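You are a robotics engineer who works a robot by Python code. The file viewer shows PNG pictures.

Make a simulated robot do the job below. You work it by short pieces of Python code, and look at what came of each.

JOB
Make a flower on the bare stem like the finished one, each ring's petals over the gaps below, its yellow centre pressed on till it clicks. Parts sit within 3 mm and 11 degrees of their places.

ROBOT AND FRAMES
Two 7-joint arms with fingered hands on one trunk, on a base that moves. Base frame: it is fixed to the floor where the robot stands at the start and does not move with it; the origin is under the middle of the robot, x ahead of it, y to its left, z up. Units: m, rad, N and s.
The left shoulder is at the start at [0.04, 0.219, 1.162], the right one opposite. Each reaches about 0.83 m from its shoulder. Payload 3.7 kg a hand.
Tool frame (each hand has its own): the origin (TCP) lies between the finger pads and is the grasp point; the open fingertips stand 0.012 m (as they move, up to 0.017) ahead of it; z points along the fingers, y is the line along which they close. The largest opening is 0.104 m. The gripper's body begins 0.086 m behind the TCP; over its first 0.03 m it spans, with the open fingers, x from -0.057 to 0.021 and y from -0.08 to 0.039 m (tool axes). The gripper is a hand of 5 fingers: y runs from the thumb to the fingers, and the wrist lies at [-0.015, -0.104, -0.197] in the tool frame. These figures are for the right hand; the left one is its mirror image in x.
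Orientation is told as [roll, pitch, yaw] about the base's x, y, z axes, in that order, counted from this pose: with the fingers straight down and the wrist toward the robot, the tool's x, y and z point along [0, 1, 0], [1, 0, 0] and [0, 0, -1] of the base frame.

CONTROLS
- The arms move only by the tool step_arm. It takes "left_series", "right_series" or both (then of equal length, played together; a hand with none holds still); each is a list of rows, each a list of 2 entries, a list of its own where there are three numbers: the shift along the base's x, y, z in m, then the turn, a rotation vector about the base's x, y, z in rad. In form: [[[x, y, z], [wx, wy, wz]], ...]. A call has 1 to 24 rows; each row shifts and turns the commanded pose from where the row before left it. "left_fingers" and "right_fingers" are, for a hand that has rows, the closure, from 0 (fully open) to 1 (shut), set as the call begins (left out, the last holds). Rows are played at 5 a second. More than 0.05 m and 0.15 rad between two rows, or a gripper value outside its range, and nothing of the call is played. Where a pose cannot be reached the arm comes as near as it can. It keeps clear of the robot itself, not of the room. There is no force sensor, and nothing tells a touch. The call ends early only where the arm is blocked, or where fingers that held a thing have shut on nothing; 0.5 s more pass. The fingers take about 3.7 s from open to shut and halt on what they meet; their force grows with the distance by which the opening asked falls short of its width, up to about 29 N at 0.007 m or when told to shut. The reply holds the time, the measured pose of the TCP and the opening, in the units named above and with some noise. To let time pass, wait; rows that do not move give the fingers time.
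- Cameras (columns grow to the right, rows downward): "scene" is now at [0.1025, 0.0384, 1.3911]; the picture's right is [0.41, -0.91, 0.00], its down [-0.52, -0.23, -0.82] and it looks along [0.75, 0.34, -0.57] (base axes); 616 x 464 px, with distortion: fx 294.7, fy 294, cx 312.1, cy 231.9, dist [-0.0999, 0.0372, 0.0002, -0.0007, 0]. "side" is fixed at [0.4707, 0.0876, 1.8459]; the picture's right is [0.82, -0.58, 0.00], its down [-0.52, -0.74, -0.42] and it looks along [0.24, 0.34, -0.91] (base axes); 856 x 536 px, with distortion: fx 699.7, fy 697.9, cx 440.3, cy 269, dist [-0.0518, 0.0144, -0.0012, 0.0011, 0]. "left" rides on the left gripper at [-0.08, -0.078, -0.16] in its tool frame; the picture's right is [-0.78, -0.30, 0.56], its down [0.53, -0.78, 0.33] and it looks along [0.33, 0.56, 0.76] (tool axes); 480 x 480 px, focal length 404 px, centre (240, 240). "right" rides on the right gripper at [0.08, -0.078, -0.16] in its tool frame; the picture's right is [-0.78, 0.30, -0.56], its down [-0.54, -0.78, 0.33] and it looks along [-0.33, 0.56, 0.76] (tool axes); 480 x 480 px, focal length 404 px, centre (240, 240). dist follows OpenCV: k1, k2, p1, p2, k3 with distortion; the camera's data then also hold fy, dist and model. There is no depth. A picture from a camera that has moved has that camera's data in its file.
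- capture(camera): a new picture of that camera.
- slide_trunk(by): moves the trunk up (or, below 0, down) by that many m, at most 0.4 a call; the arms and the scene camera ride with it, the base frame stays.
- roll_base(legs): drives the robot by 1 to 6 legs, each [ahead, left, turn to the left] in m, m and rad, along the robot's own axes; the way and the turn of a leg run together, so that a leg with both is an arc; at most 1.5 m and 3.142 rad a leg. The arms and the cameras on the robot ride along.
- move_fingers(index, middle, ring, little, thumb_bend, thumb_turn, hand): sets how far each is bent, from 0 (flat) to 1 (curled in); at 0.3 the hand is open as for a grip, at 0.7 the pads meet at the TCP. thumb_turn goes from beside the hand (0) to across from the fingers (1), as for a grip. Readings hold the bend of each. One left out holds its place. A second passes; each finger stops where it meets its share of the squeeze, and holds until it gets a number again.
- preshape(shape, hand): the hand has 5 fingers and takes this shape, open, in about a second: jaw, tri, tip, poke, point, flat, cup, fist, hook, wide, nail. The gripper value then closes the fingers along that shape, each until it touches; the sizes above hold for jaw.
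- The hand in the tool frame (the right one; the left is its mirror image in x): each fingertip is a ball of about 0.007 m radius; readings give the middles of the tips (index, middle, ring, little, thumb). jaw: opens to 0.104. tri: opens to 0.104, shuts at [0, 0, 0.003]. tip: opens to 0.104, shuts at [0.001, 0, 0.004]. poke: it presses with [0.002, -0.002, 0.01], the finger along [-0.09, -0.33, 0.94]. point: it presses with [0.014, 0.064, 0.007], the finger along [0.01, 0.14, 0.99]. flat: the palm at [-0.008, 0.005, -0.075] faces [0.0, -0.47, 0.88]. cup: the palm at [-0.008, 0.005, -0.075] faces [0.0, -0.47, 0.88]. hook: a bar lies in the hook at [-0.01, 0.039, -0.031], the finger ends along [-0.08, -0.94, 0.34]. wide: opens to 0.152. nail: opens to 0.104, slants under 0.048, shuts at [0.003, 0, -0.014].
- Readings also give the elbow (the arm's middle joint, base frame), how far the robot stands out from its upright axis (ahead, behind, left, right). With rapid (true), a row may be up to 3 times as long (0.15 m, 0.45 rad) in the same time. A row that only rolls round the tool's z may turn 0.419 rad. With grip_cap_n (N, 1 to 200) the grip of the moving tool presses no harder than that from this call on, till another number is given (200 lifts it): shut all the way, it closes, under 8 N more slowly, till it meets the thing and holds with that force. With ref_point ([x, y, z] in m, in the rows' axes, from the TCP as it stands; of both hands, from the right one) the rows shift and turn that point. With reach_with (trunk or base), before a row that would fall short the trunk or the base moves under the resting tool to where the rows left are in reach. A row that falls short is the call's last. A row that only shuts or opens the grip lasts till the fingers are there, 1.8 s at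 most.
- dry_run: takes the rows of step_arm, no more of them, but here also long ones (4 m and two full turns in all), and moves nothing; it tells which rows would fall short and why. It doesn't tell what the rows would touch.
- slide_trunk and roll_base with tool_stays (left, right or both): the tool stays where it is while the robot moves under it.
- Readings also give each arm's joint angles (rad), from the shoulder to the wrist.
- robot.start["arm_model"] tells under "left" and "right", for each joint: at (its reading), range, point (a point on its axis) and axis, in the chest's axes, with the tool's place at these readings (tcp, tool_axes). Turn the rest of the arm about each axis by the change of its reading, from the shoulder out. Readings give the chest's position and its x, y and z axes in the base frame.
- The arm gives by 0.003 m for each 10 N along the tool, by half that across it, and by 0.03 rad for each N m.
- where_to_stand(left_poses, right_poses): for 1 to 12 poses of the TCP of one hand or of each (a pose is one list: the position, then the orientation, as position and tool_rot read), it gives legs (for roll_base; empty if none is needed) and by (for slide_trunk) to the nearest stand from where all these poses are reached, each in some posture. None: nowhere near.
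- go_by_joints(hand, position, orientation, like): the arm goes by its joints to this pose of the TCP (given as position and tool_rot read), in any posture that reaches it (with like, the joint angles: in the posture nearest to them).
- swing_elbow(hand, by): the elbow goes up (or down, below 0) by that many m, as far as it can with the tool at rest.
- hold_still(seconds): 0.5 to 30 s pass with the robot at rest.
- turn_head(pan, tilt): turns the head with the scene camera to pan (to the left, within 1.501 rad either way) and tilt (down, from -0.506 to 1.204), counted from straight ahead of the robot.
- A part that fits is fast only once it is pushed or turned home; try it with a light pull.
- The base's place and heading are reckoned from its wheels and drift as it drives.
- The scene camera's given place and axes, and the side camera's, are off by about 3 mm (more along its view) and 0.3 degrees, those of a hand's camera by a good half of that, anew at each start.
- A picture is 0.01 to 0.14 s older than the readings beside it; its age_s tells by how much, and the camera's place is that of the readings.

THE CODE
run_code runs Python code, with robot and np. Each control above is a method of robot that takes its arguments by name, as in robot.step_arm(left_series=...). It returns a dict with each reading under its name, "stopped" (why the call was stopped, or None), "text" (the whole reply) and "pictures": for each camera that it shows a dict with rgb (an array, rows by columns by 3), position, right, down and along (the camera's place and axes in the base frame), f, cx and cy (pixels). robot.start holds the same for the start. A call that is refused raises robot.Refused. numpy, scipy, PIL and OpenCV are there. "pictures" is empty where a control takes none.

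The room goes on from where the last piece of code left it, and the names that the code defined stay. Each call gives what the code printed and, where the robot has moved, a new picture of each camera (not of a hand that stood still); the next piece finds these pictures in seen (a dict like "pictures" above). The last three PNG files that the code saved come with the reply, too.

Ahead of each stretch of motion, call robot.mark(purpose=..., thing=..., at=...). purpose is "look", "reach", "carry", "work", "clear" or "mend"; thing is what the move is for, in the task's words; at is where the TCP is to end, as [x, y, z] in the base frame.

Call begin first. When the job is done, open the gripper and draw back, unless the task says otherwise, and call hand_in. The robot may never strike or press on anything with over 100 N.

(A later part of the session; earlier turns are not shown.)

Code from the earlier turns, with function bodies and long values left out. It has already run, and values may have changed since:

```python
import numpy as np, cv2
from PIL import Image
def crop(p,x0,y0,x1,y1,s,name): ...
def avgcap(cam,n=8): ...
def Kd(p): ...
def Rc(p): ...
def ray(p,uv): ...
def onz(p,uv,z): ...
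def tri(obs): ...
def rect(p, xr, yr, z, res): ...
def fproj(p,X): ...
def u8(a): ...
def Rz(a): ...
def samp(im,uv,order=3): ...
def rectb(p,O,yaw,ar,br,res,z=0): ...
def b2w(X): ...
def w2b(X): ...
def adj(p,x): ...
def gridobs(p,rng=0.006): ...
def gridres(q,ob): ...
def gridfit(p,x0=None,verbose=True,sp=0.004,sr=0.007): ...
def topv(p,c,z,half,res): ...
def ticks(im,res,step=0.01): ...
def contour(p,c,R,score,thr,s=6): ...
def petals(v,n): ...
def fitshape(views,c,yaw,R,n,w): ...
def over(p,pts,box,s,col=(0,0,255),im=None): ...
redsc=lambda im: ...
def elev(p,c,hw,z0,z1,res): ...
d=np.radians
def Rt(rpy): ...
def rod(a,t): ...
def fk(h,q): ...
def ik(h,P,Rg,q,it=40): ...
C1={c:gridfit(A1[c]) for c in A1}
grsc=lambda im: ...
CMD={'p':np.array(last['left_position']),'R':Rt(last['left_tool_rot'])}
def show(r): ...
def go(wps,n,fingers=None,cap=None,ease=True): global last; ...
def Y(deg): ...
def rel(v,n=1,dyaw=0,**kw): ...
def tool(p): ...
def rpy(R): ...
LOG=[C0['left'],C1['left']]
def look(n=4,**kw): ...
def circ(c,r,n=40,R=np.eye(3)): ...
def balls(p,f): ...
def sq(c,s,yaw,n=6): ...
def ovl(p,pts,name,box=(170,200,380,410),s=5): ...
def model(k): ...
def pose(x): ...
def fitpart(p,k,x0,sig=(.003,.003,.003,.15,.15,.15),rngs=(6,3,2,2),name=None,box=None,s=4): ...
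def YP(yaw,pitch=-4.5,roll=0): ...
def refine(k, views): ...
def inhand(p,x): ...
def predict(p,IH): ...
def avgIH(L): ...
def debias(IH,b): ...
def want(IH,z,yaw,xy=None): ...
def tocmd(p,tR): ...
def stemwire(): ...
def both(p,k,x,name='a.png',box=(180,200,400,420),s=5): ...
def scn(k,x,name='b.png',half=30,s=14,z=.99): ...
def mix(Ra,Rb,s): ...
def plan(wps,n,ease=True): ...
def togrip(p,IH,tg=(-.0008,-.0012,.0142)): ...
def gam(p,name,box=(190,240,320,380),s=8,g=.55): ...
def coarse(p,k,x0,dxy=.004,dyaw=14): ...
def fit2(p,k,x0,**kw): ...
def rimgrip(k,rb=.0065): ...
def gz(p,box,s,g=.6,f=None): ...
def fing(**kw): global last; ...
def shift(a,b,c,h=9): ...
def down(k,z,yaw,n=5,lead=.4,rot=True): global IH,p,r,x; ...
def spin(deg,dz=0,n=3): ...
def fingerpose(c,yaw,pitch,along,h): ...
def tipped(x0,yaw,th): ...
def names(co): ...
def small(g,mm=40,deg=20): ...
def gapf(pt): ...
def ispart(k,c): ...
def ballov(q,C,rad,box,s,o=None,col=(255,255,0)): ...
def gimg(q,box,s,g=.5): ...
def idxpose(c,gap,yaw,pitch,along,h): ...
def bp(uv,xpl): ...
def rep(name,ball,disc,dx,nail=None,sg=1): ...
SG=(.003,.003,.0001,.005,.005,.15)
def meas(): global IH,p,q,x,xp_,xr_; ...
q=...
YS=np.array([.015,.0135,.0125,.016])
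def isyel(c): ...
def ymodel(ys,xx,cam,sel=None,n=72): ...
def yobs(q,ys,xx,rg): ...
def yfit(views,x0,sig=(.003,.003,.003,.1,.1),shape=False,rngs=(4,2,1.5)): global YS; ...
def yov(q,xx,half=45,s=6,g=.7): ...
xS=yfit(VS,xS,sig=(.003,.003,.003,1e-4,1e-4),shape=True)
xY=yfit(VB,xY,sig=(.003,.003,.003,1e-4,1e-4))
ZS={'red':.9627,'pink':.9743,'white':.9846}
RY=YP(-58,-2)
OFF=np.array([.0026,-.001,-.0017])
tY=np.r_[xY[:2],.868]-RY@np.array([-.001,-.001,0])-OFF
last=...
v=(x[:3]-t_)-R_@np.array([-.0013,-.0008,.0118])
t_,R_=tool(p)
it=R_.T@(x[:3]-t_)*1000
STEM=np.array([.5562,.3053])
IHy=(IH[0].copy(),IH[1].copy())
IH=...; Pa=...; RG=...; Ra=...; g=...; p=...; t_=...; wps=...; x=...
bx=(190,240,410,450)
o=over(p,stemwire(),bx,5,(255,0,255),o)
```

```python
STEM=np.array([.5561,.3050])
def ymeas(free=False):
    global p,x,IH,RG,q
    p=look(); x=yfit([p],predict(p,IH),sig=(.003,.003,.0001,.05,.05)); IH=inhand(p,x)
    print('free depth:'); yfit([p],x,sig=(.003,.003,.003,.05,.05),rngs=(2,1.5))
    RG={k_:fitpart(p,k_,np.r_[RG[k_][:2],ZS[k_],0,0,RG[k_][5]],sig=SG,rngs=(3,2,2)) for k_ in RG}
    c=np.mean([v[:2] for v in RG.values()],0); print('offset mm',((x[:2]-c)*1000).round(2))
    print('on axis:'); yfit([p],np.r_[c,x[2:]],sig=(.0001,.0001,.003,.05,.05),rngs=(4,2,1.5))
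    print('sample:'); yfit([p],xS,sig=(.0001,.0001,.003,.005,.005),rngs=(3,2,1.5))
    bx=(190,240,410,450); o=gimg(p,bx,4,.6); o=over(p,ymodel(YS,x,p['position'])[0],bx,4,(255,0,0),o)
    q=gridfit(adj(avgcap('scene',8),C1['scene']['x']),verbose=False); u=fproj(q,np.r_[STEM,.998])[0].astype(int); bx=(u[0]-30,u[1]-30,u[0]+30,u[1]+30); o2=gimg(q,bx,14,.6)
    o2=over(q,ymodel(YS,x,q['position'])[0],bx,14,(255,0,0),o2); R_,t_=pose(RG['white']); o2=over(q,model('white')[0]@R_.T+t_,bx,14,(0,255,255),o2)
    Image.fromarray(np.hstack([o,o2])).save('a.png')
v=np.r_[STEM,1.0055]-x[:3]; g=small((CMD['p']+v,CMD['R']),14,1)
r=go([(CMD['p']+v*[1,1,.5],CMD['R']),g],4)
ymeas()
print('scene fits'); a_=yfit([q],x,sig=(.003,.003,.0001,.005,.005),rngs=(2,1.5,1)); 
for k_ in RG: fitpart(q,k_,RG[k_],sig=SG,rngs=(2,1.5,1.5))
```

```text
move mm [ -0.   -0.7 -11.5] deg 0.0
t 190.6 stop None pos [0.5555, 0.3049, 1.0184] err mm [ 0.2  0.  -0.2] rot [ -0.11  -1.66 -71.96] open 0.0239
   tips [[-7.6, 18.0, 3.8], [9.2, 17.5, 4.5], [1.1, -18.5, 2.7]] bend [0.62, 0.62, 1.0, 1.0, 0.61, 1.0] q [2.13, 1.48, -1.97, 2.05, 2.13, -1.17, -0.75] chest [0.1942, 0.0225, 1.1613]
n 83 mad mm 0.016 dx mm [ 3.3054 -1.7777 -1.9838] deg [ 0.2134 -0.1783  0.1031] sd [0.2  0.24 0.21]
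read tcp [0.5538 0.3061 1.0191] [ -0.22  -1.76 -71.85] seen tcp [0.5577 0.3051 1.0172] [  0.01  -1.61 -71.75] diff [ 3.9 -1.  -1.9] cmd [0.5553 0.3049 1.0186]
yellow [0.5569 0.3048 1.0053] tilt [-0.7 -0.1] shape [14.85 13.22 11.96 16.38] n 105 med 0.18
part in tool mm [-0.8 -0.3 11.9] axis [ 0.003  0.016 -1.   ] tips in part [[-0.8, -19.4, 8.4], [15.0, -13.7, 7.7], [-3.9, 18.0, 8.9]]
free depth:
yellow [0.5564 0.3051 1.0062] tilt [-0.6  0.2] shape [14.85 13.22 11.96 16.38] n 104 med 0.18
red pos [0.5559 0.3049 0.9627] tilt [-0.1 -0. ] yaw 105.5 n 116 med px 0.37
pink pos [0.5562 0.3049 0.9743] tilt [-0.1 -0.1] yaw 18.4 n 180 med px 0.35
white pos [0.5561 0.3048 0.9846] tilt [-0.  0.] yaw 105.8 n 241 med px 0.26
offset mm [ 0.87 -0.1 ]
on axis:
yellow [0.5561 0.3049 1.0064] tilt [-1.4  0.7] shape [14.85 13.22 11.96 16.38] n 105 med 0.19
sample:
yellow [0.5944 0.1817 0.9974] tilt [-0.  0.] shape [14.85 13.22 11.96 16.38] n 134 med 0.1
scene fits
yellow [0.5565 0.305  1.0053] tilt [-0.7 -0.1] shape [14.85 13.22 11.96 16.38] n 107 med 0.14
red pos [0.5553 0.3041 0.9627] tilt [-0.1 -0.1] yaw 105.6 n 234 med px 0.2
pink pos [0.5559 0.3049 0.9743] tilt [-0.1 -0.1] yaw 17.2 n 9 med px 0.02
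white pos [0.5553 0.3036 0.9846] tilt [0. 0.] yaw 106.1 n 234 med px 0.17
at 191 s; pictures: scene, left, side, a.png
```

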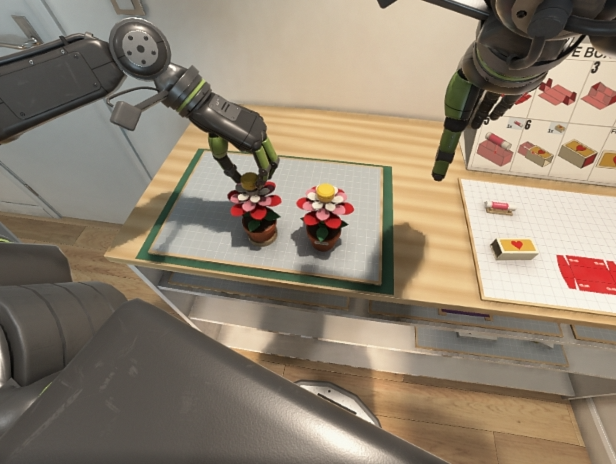

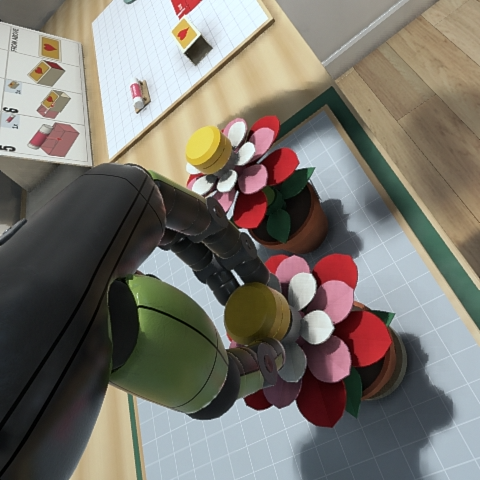

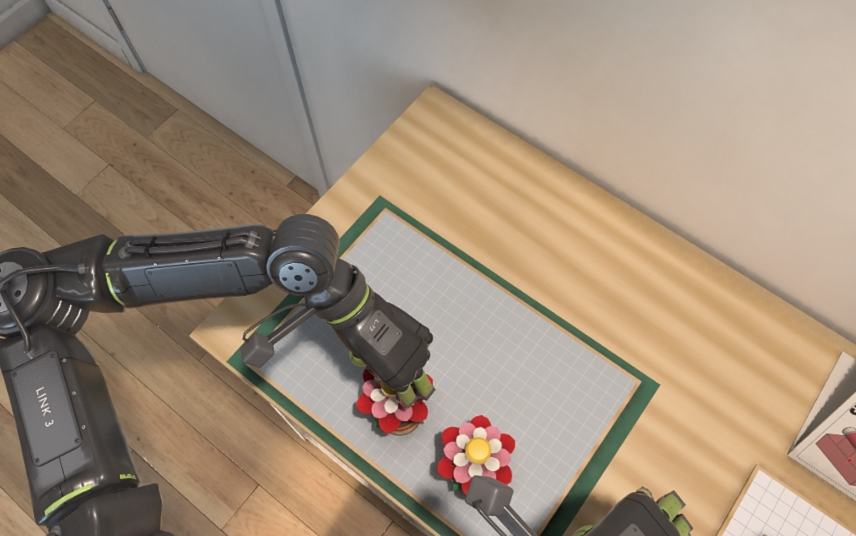

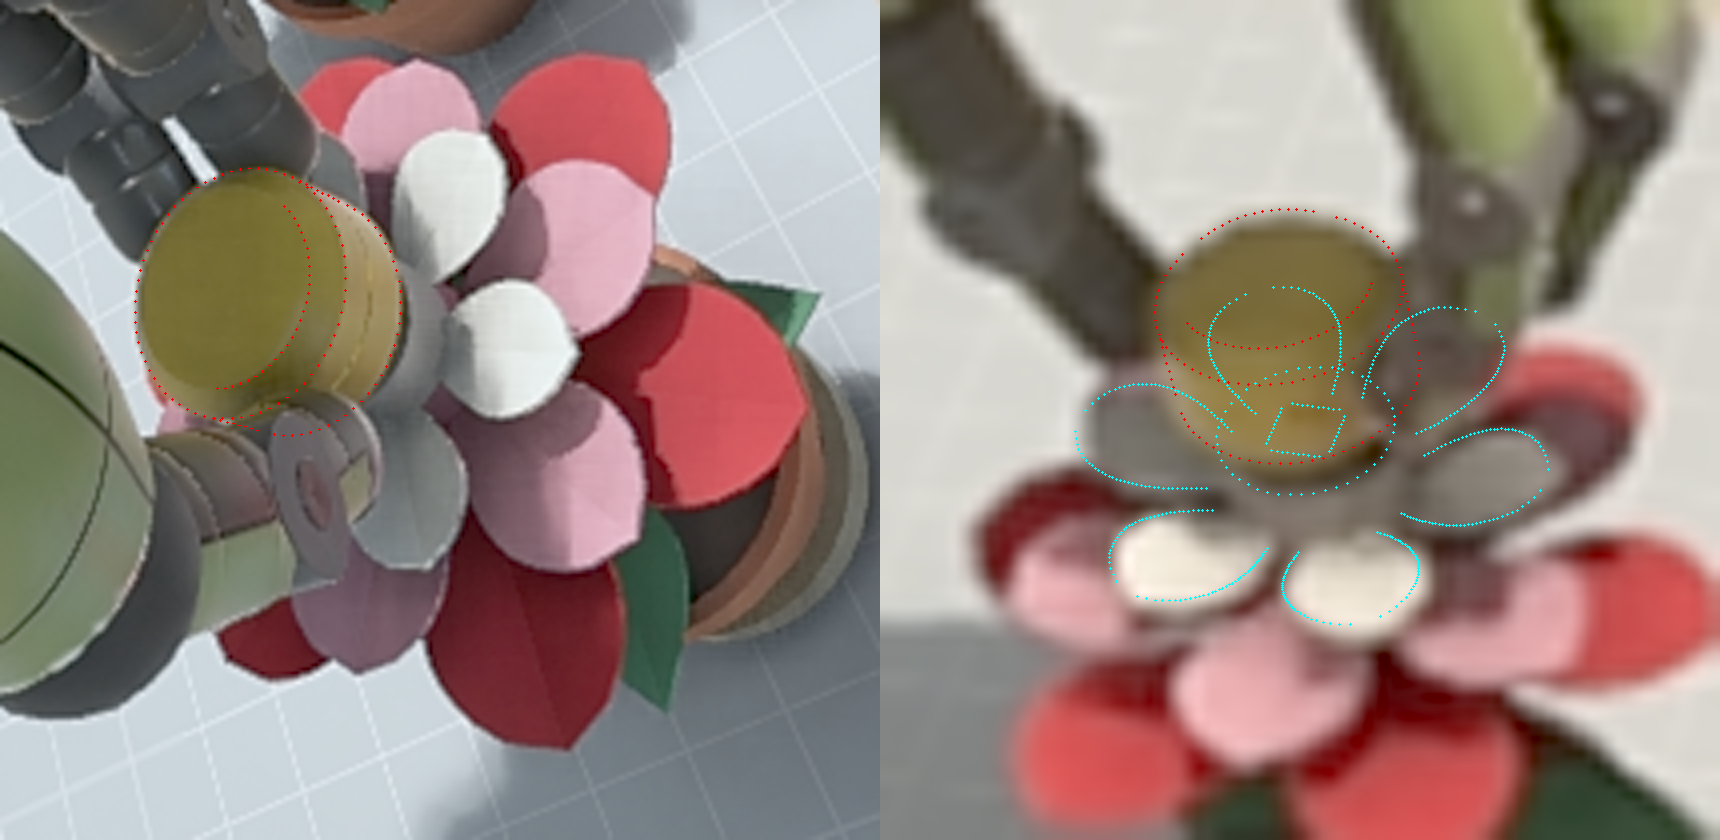

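```python
qq=[q_ for q_ in LOG if abs(rpy(tool(q_)[1])[2]+103.9)<.3][-1]
for z_ in (1.001,1.002,1.003,1.004,1.005): print(z_,fproj(qq,np.r_[.5562,.3053,z_])[0].round(1),'seen (234.6,304.0)')
v=np.array([-.0004,-.0003,-.0058])
r=go([(CMD['p']+v*[1,1,.3],CMD['R']),(CMD['p']+v,CMD['R'])],4)
ymeas()
```

```text
1.001 [237.1 305.5] seen (234.6,304.0)
1.002 [235.9 305. ] seen (234.6,304.0)
1.003 [234.6 304.5] seen (234.6,304.0)
1.004 [233.2 304. ] seen (234.6,304.0)
1.005 [231.9 303.4] seen (234.6,304.0)
t 191.7 stop None pos [0.5539, 0.3059, 1.0124] err mm [-1.   1.3 -0.4] rot [  0.    -1.78 -71.96] open 0.024
   tips [[-7.6, 18.0, 3.8], [8.5, 18.4, 2.9], [0.5, -19.6, 3.9]] bend [0.62, 0.62, 1.0, 1.0, 0.61, 1.0] q [2.12, 1.48, -1.98, 2.06, 2.12, -1.15, -0.76] chest [0.1941, 0.0224, 1.1613]
n 85 mad mm 0.018 dx mm [ 2.4762 -0.926  -1.9298] deg [ 0.0988 -0.1563  0.1119] sd [0.19 0.23 0.2 ]
read tcp [0.5538 0.3053 1.0128] [ -0.08  -1.69 -71.87] seen tcp [0.5568 0.3048 1.011 ] [  0.1   -1.64 -71.76] diff [ 3.  -0.5 -1.7] cmd [0.5549 0.3046 1.0128]
yellow [0.5562 0.3046 0.9991] tilt [-0.6 -0.5] shape [14.85 13.22 11.96 16.38] n 99 med 0.28
part in tool mm [-0.6 -0.3 11.9] axis [-0.004  0.015 -1.   ] tips in part [[-0.9, -19.4, 8.4], [14.5, -14.8, 9.2], [-5.0, 18.8, 7.7]]
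free depth:
yellow [0.5552 0.3051 1.0008] tilt [-0.5 -0.4] shape [14.85 13.22 11.96 16.38] n 100 med 0.18
red pos [0.5558 0.3048 0.9627] tilt [-0.1 -0. ] yaw 105.3 n 120 med px 0.34
pink pos [0.556  0.3049 0.9743] tilt [-0.1 -0. ] yaw 18.3 n 175 med px 0.33
white pos [0.5558 0.3049 0.9846] tilt [-0.1  0.1] yaw 105.9 n 221 med px 0.26
offset mm [ 0.39 -0.29]
on axis:
yellow [0.5558 0.3049 0.9999] tilt [-0.4 -0.7] shape [14.85 13.22 11.96 16.38] n 100 med 0.23
sample:
yellow [0.5944 0.1817 0.9975] tilt [-0.  0.] shape [14.85 13.22 11.96 16.38] n 134 med 0.1
at 192 s; pictures: scene, left, side, a.png
```

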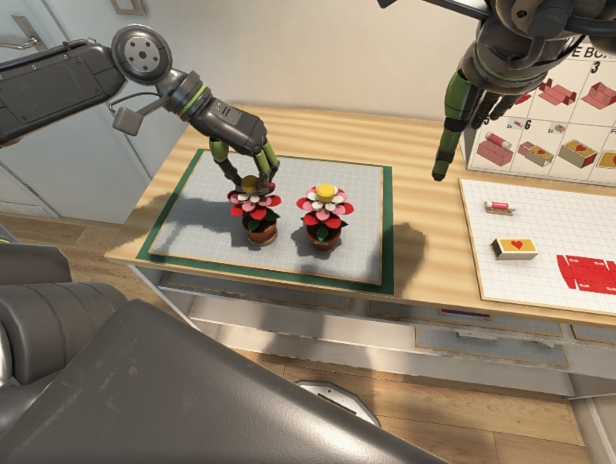

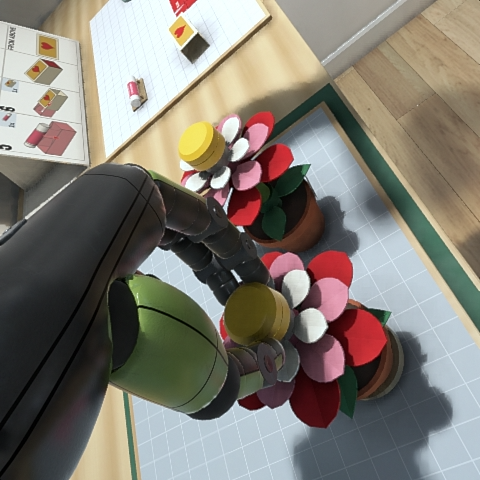

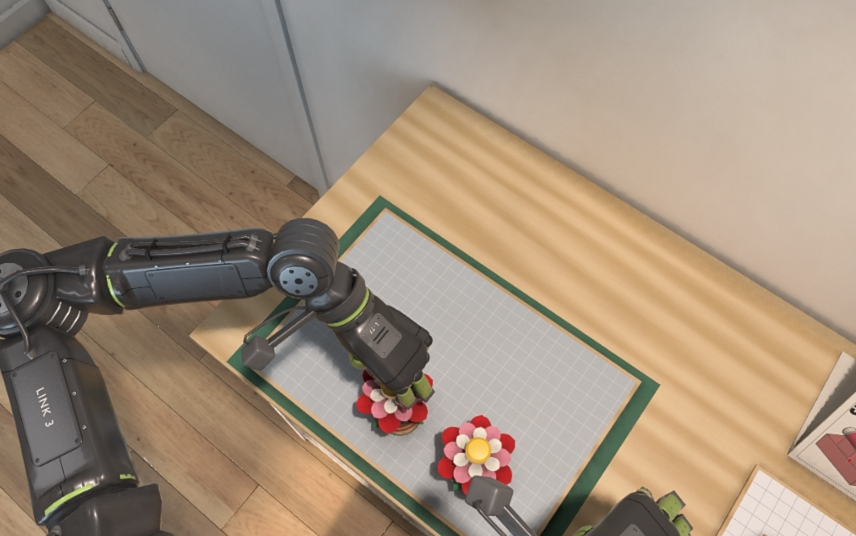

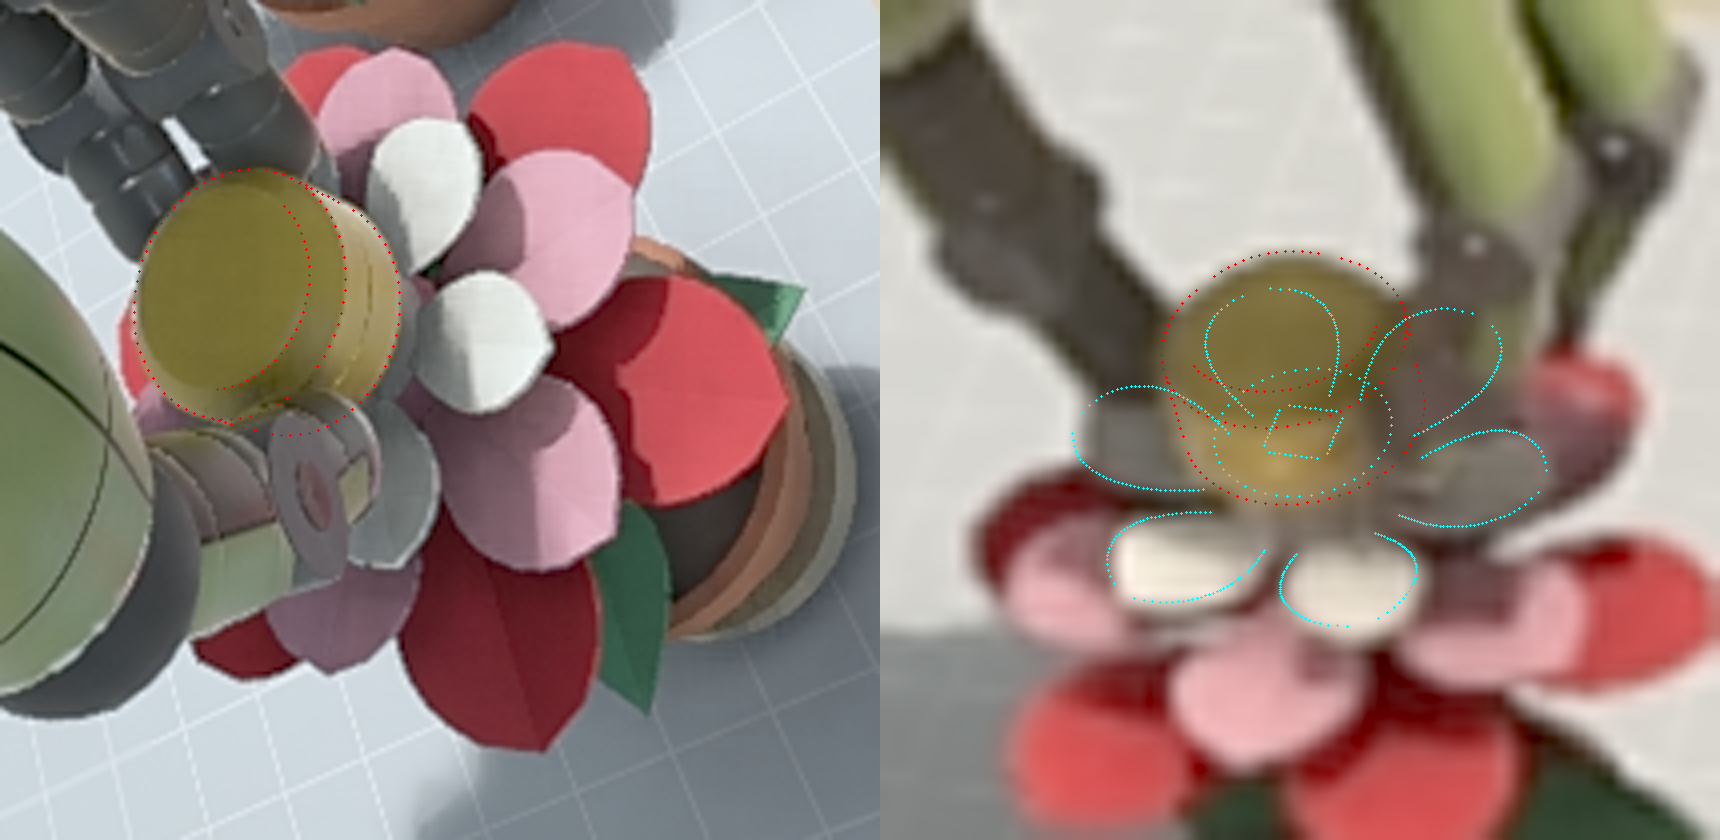

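```python
robot.mark(purpose="work",thing="yellow centre",at=(CMD['p']-[0,0,.0055]).tolist())
z_free=tool(p)[0][2]-CMD['p'][2]
r=rel([0.0001,0,-.0055],6,cap=24)
ymeas(); print('arm give mm',round((tool(p)[0][2]-CMD['p'][2]-z_free)*1000,2))
```

```text
t 193.2 stop None pos [0.5558, 0.3053, 1.011] err mm [0.8 0.7 3.7] rot [  0.11  -1.72 -71.85] open 0.0219
   tips [[-8.9, 18.4, 3.4], [8.5, 18.4, 2.9], [1.2, -17.6, 1.4]] bend [0.62, 0.62, 1.0, 1.0, 0.62, 1.0] q [2.11, 1.49, -1.98, 2.06, 2.12, -1.14, -0.76] chest [0.1937, 0.0221, 1.1613]
n 85 mad mm 0.015 dx mm [ 3.1964 -0.9528 -1.82  ] deg [ 0.159  -0.1026  0.155 ] sd [0.19 0.23 0.21]
read tcp [0.5535 0.3052 1.0102] [  0.05  -1.88 -71.87] seen tcp [0.5572 0.3049 1.0084] [  0.2   -1.76 -71.72] diff [ 3.6 -0.2 -1.8] cmd [0.555  0.3046 1.0073]
yellow [0.5568 0.3038 0.9966] tilt [-0.7 -0.6] shape [14.85 13.22 11.96 16.38] n 99 med 0.27
part in tool mm [-0.7  0.6 11.9] axis [-0.003  0.015 -1.   ] tips in part [[-2.2, -19.3, 8.8], [14.3, -13.8, 9.2], [-3.9, 18.1, 10.2]]
free depth:
yellow [0.5555 0.3046 0.9986] tilt [-0.3 -0.1] shape [14.85 13.22 11.96 16.38] n 99 med 0.13
red pos [0.5553 0.3046 0.9627] tilt [-0.2 -0.1] yaw 105.0 n 119 med px 0.3
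pink pos [0.5557 0.3046 0.9743] tilt [-0.1 -0.1] yaw 17.9 n 184 med px 0.34
white pos [0.5554 0.3045 0.9846] tilt [-0.1  0. ] yaw 105.3 n 221 med px 0.21
offset mm [ 1.36 -0.79]
on axis:
yellow [0.5555 0.3045 0.9986] tilt [-0.4  0. ] shape [14.85 13.22 11.96 16.38] n 99 med 0.12
sample:
yellow [0.5944 0.1817 0.9975] tilt [0. 0.] shape [14.85 13.22 11.96 16.38] n 136 med 0.09
arm give mm 2.93
at 193 s; pictures: scene, side, a.png
```

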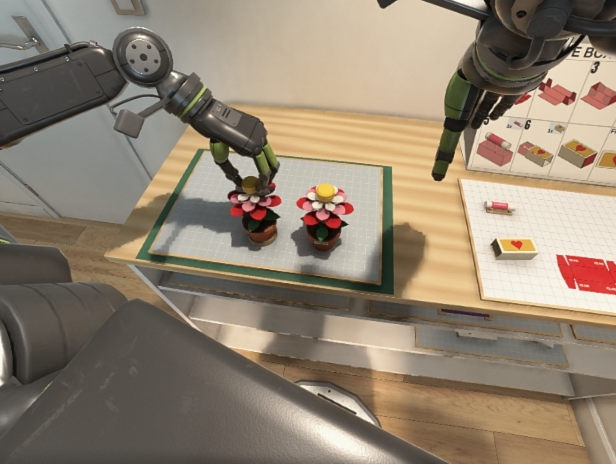

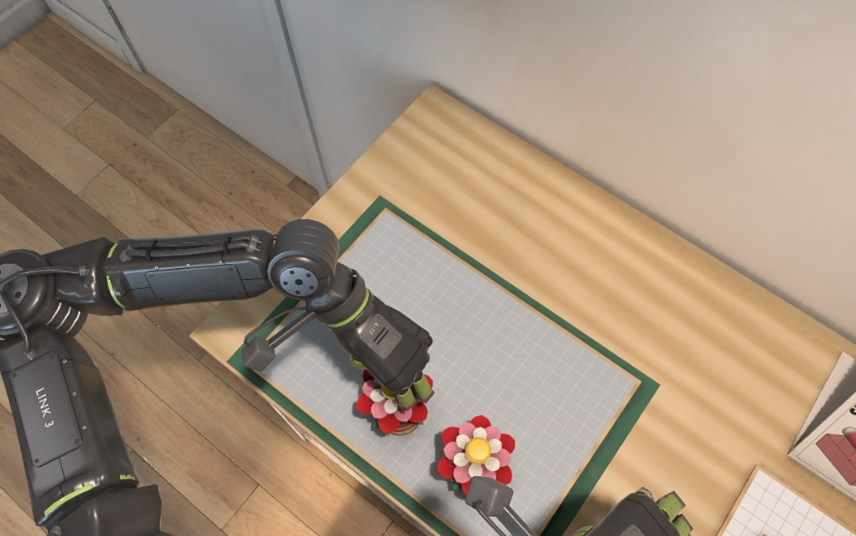

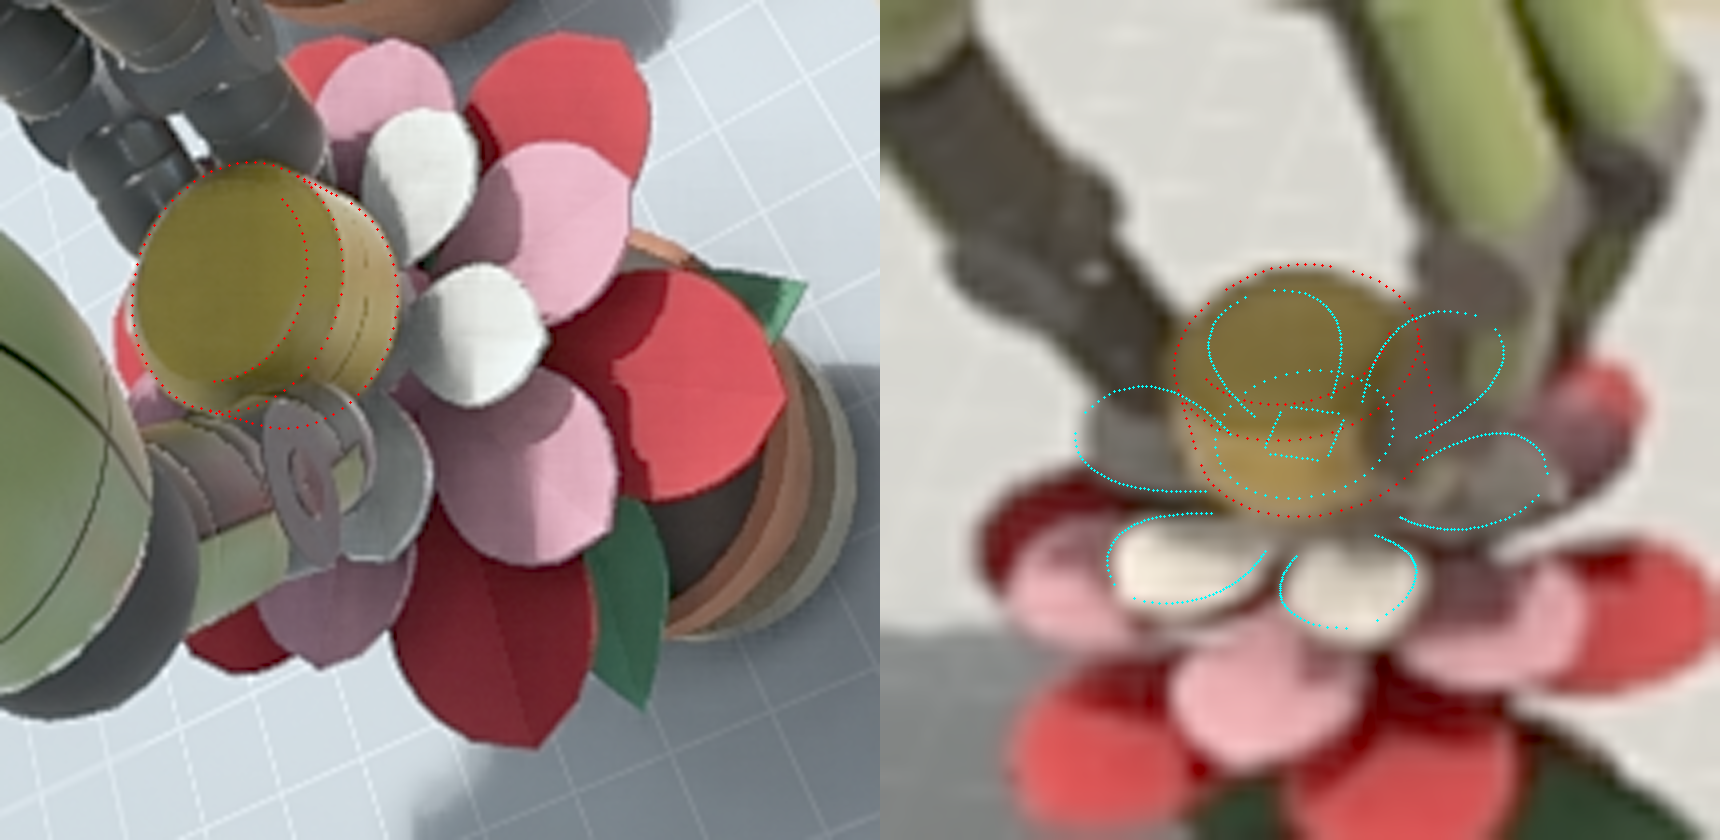

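```python
def ym2():
    global p,x,IH,RG
    p=look(); RG={k_:fitpart(p,k_,np.r_[RG[k_][:2],ZS[k_],0,0,RG[k_][5]],sig=SG,rngs=(3,2,2)) for k_ in RG}
    c=np.mean([v[:2] for v in RG.values()],0)
    print('free'); xf=yfit([p],np.r_[c,.998,0,0,0],sig=(.003,.003,.003,.05,.05),rngs=(4,2,1.5))
    print('on axis'); x=yfit([p],np.r_[c,xf[2:]],sig=(.0001,.0001,.003,.05,.05),rngs=(3,2,1.5)); IH=inhand(p,x)
    print('sample'); yfit([p],xS,sig=(.0001,.0001,.003,.005,.005),rngs=(3,2,1.5))
    print('arm give mm',round((tool(p)[0][2]-CMD['p'][2]-z_free)*1000,2))
    bx=(190,230,420,450); o=gimg(p,bx,4,.6); Image.fromarray(over(p,ymodel(YS,x,p['position'])[0],bx,4,(255,0,0),o)).save('a.png')
r=rel([0.0002,0.0001,-.003],4)
ym2()
```

```text
t 194.0 stop None pos [0.556, 0.3049, 1.0107] err mm [0.8 0.2 6.4] rot [  0.23  -1.72 -71.85] open 0.0222
   tips [[-8.9, 18.4, 3.4], [8.5, 18.4, 2.9], [1.2, -17.6, 1.4]] bend [0.62, 0.62, 1.0, 1.0, 0.62, 1.0] q [2.1, 1.48, -1.98, 2.06, 2.12, -1.14, -0.77] chest [0.1937, 0.0219, 1.1612]
n 84 mad mm 0.017 dx mm [ 3.1216 -0.9763 -1.843 ] deg [ 0.1535 -0.1065  0.1572] sd [0.19 0.23 0.21]
read tcp [0.5537 0.3048 1.0099] [  0.14  -1.92 -71.86] seen tcp [0.5573 0.3045 1.0081] [  0.29  -1.8  -71.71] diff [ 3.6 -0.3 -1.8] cmd [0.5552 0.3047 1.0043]
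red pos [0.5555 0.3043 0.9627] tilt [-0.1 -0.1] yaw 104.7 n 118 med px 0.33
pink pos [0.5558 0.3043 0.9743] tilt [-0.1 -0. ] yaw 17.5 n 181 med px 0.31
white pos [0.5555 0.3041 0.9846] tilt [-0.1  0. ] yaw 104.8 n 221 med px 0.26
free
yellow [0.5555 0.3042 0.9987] tilt [-0.6 -0. ] shape [14.85 13.22 11.96 16.38] n 99 med 0.16
on axis
yellow [0.5556 0.3042 0.9986] tilt [-0.6 -0. ] shape [14.85 13.22 11.96 16.38] n 100 med 0.17
part in tool mm [-1.7 -0.5  9.5] axis [ 0.008  0.022 -1.   ] tips in part [[-1.0, -20.1, 6.4], [15.6, -14.7, 7.1], [-2.7, 17.3, 7.7]]
sample
yellow [0.5944 0.1817 0.9975] tilt [-0.  0.] shape [14.85 13.22 11.96 16.38] n 136 med 0.1
arm give mm 5.6
at 194 s; pictures: scene, side, a.png
```

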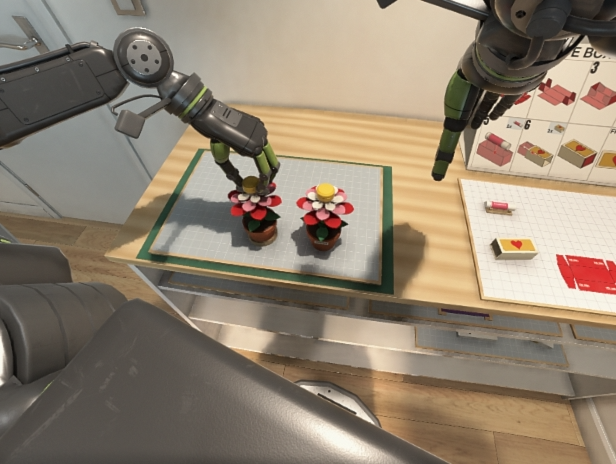

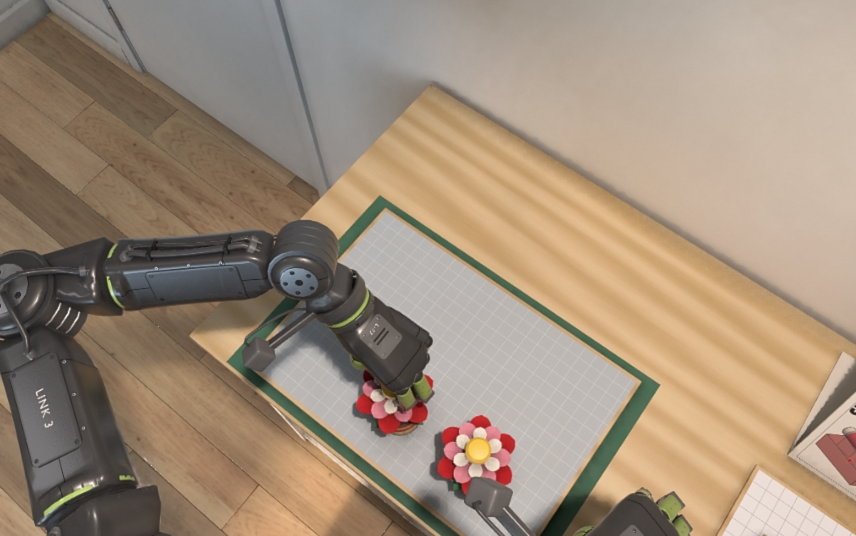

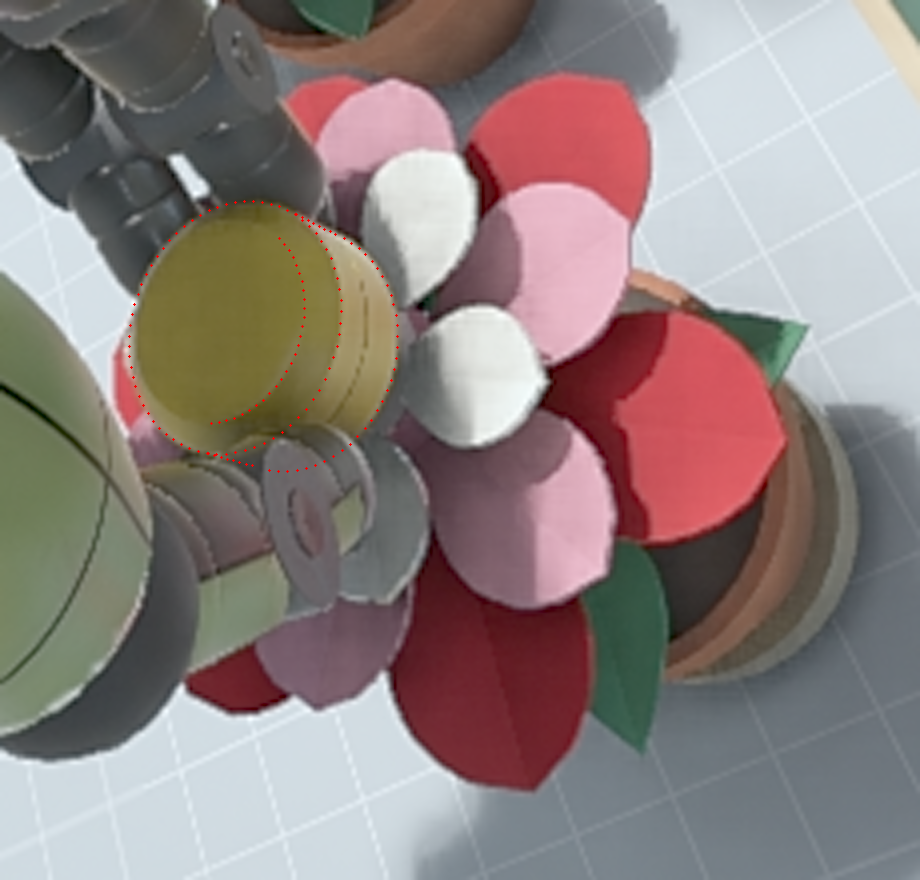

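```python
p_press=p; RG_press=dict(RG); x_press=x.copy()
robot.mark(purpose="work",thing="yellow centre",at=(CMD['p']+[0,0,.0085]).tolist())
r=rel([-0.0002,0,.0085],5,cap=12)
ym2()
```

```text
t 195.5 stop None pos [0.5544, 0.3047, 1.011] err mm [-0.6  0.  -1.8] rot [ -0.11  -1.55 -71.79] open 0.0228
   tips [[-8.7, 18.2, 4.4], [8.2, 18.3, 3.8], [-0.6, -19.2, 2.7]] bend [0.61, 0.62, 1.0, 1.0, 0.61, 1.0] q [2.11, 1.48, -1.97, 2.06, 2.12, -1.15, -0.75] chest [0.1967, 0.0216, 1.1608]
n 85 mad mm 0.017 dx mm [ 2.2178 -1.4475 -0.8967] deg [ 0.1841 -0.1179  0.0786] sd [0.19 0.23 0.21]
read tcp [0.5548 0.3045 1.0107] [ -0.18  -1.69 -71.84] seen tcp [0.5574 0.3037 1.0099] [ -0.01  -1.55 -71.77] diff [ 2.6 -0.8 -0.9] cmd [0.555  0.3047 1.0128]
red pos [0.5547 0.3035 0.9627] tilt [-0.1  0.1] yaw 108.3 n 124 med px 0.41
pink pos [0.5551 0.3036 0.9743] tilt [-0.1 -0.1] yaw 21.3 n 188 med px 0.4
white pos [0.5549 0.3035 0.9846] tilt [-0.1 -0.1] yaw 108.6 n 229 med px 0.25
free
yellow [0.5547 0.3038 0.999 ] tilt [-0.4 -0.4] shape [14.85 13.22 11.96 16.38] n 100 med 0.13
on axis
yellow [0.5549 0.3036 0.9987] tilt [-0.7 -0.5] shape [14.85 13.22 11.96 16.38] n 101 med 0.14
part in tool mm [-2.4 -1.  11.2] axis [-0.004  0.013 -1.   ] tips in part [[-0.0, -20.1, 7.0], [16.1, -14.9, 7.6], [-4.0, 18.0, 8.2]]
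sample
yellow [0.5944 0.1817 0.9975] tilt [0. 0.] shape [14.85 13.22 11.96 16.38] n 135 med 0.11
arm give mm -1.14
at 195 s; pictures: scene, side, a.png
```

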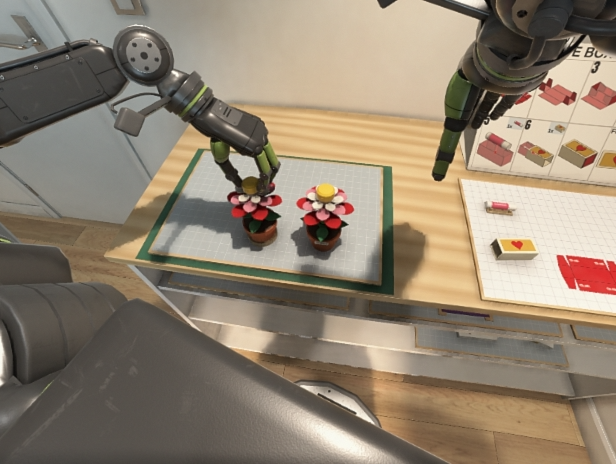

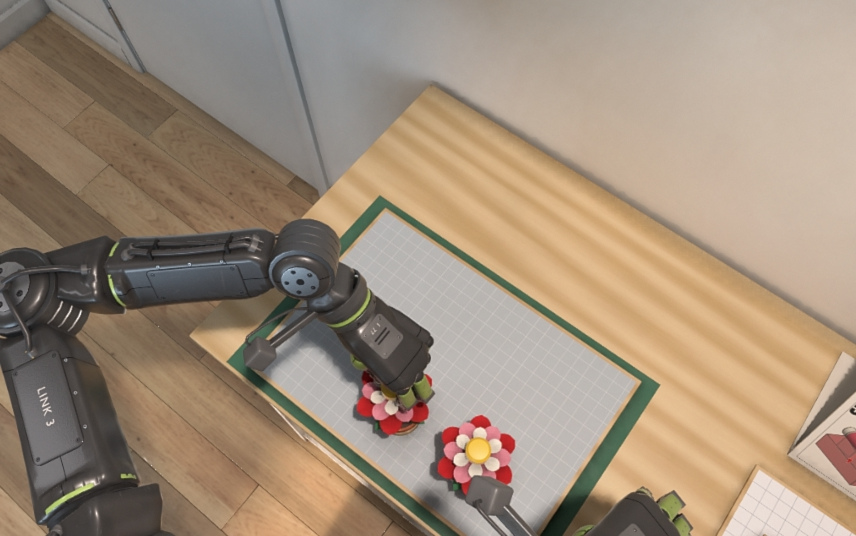

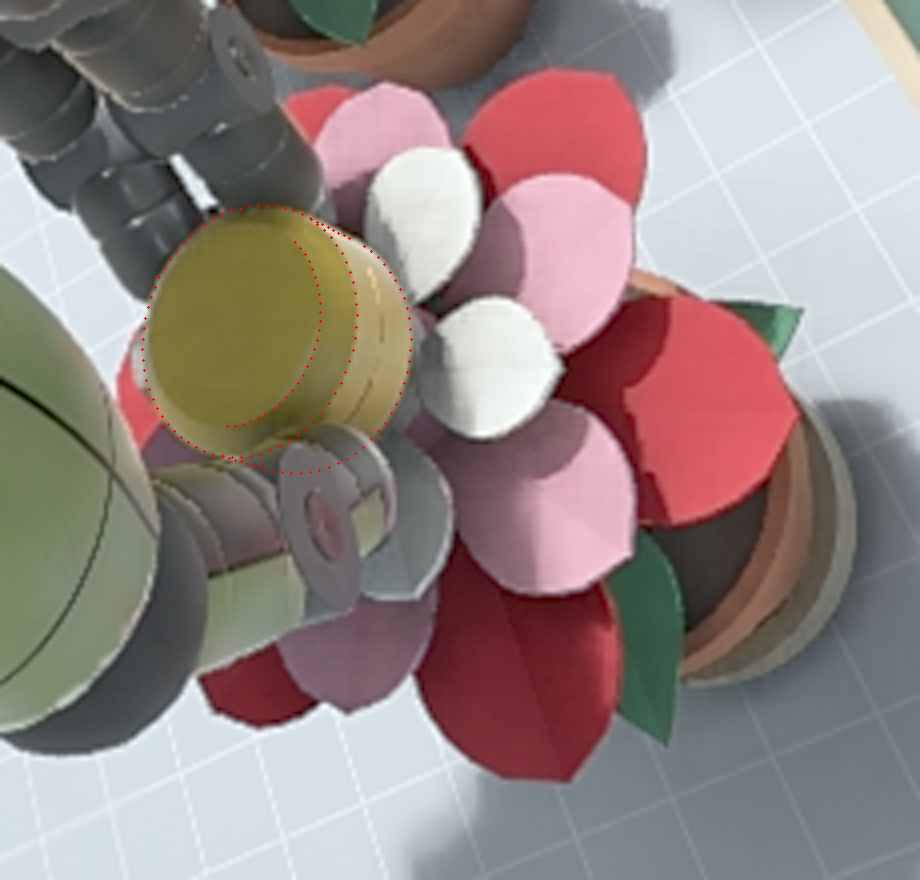

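```python
p_pull1=p
r=rel([0,0,.0017],3)
ym2()
for k_ in RG: fitpart(p,k_,RG[k_],sig=(.003,.003,.003,.02,.02,.1),rngs=(3,2,2)); fitpart(p_pull1,k_,RG[k_],sig=(.003,.003,.003,.02,.02,.1),rngs=(3,2,2))
bx=(215,235,420,450); Image.fromarray(np.hstack([gimg(q_,bx,3,.6) for q_ in (p_press,p_pull1,p)])).save('b.png')
```

```text
t 196.5 stop None pos [0.5558, 0.3047, 1.0134] err mm [ 0.8  0.  -1.1] rot [ -0.11  -1.55 -71.79] open 0.0225
   tips [[-8.7, 18.2, 4.4], [7.9, 18.1, 3.0], [-0.6, -19.2, 2.7]] bend [0.61, 0.62, 1.0, 1.0, 0.61, 1.0] q [2.11, 1.48, -1.97, 2.06, 2.12, -1.16, -0.75] chest [0.1966, 0.0216, 1.1609]
n 80 mad mm 0.014 dx mm [ 1.1533 -1.9319 -1.4782] deg [ 0.1262 -0.2027  0.0772] sd [0.2  0.24 0.22]
read tcp [0.5561 0.3059 1.0134] [ -0.18  -1.67 -71.81] seen tcp [0.5579 0.3044 1.0122] [  0.05  -1.62 -71.74] diff [ 1.8 -1.4 -1.2] cmd [0.555  0.3047 1.0145]
red pos [0.5559 0.3037 0.9627] tilt [ 0.  -0.1] yaw 108.5 n 120 med px 0.83
pink pos [0.5563 0.3037 0.9743] tilt [-0.2 -0. ] yaw 21.2 n 187 med px 0.62
white pos [0.5565 0.3037 0.9846] tilt [-0.3 -0. ] yaw 108.9 n 234 med px 0.32
free
yellow [0.5553 0.3043 1.001 ] tilt [-0.9 -0.3] shape [14.85 13.22 11.96 16.38] n 99 med 0.13
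on axis
yellow [0.5562 0.3037 0.9996] tilt [-1.4 -0.7] shape [14.85 13.22 11.96 16.38] n 97 med 0.23
part in tool mm [-1.8 -0.2 12.5] axis [-0.002  0.001 -1.   ] tips in part [[-0.8, -19.6, 8.1], [15.0, -14.3, 9.5], [-4.8, 18.5, 9.8]]
sample
yellow [0.5944 0.1817 0.9974] tilt [0. 0.] shape [14.85 13.22 11.96 16.38] n 136 med 0.11
arm give mm -0.55
red pos [0.5548 0.3042 0.9662] tilt [-0.9  0.2] yaw 107.9 n 121 med px 0.25
red pos [0.5542 0.3037 0.9639] tilt [-0.4  0.4] yaw 108.2 n 122 med px 0.27
pink pos [0.5553 0.3044 0.9772] tilt [-0.5 -0.2] yaw 21.1 n 189 med px 0.32
pink pos [0.5548 0.3038 0.9751] tilt [-0.1 -0.2] yaw 21.3 n 193 med px 0.31
white pos [0.5556 0.304  0.9868] tilt [-0.9 -0.6] yaw 108.3 n 225 med px 0.21
white pos [0.5549 0.3034 0.9849] tilt [-0.6 -0.7] yaw 108.4 n 227 med px 0.22
at 197 s; pictures: scene, side, a.png, b.png
```

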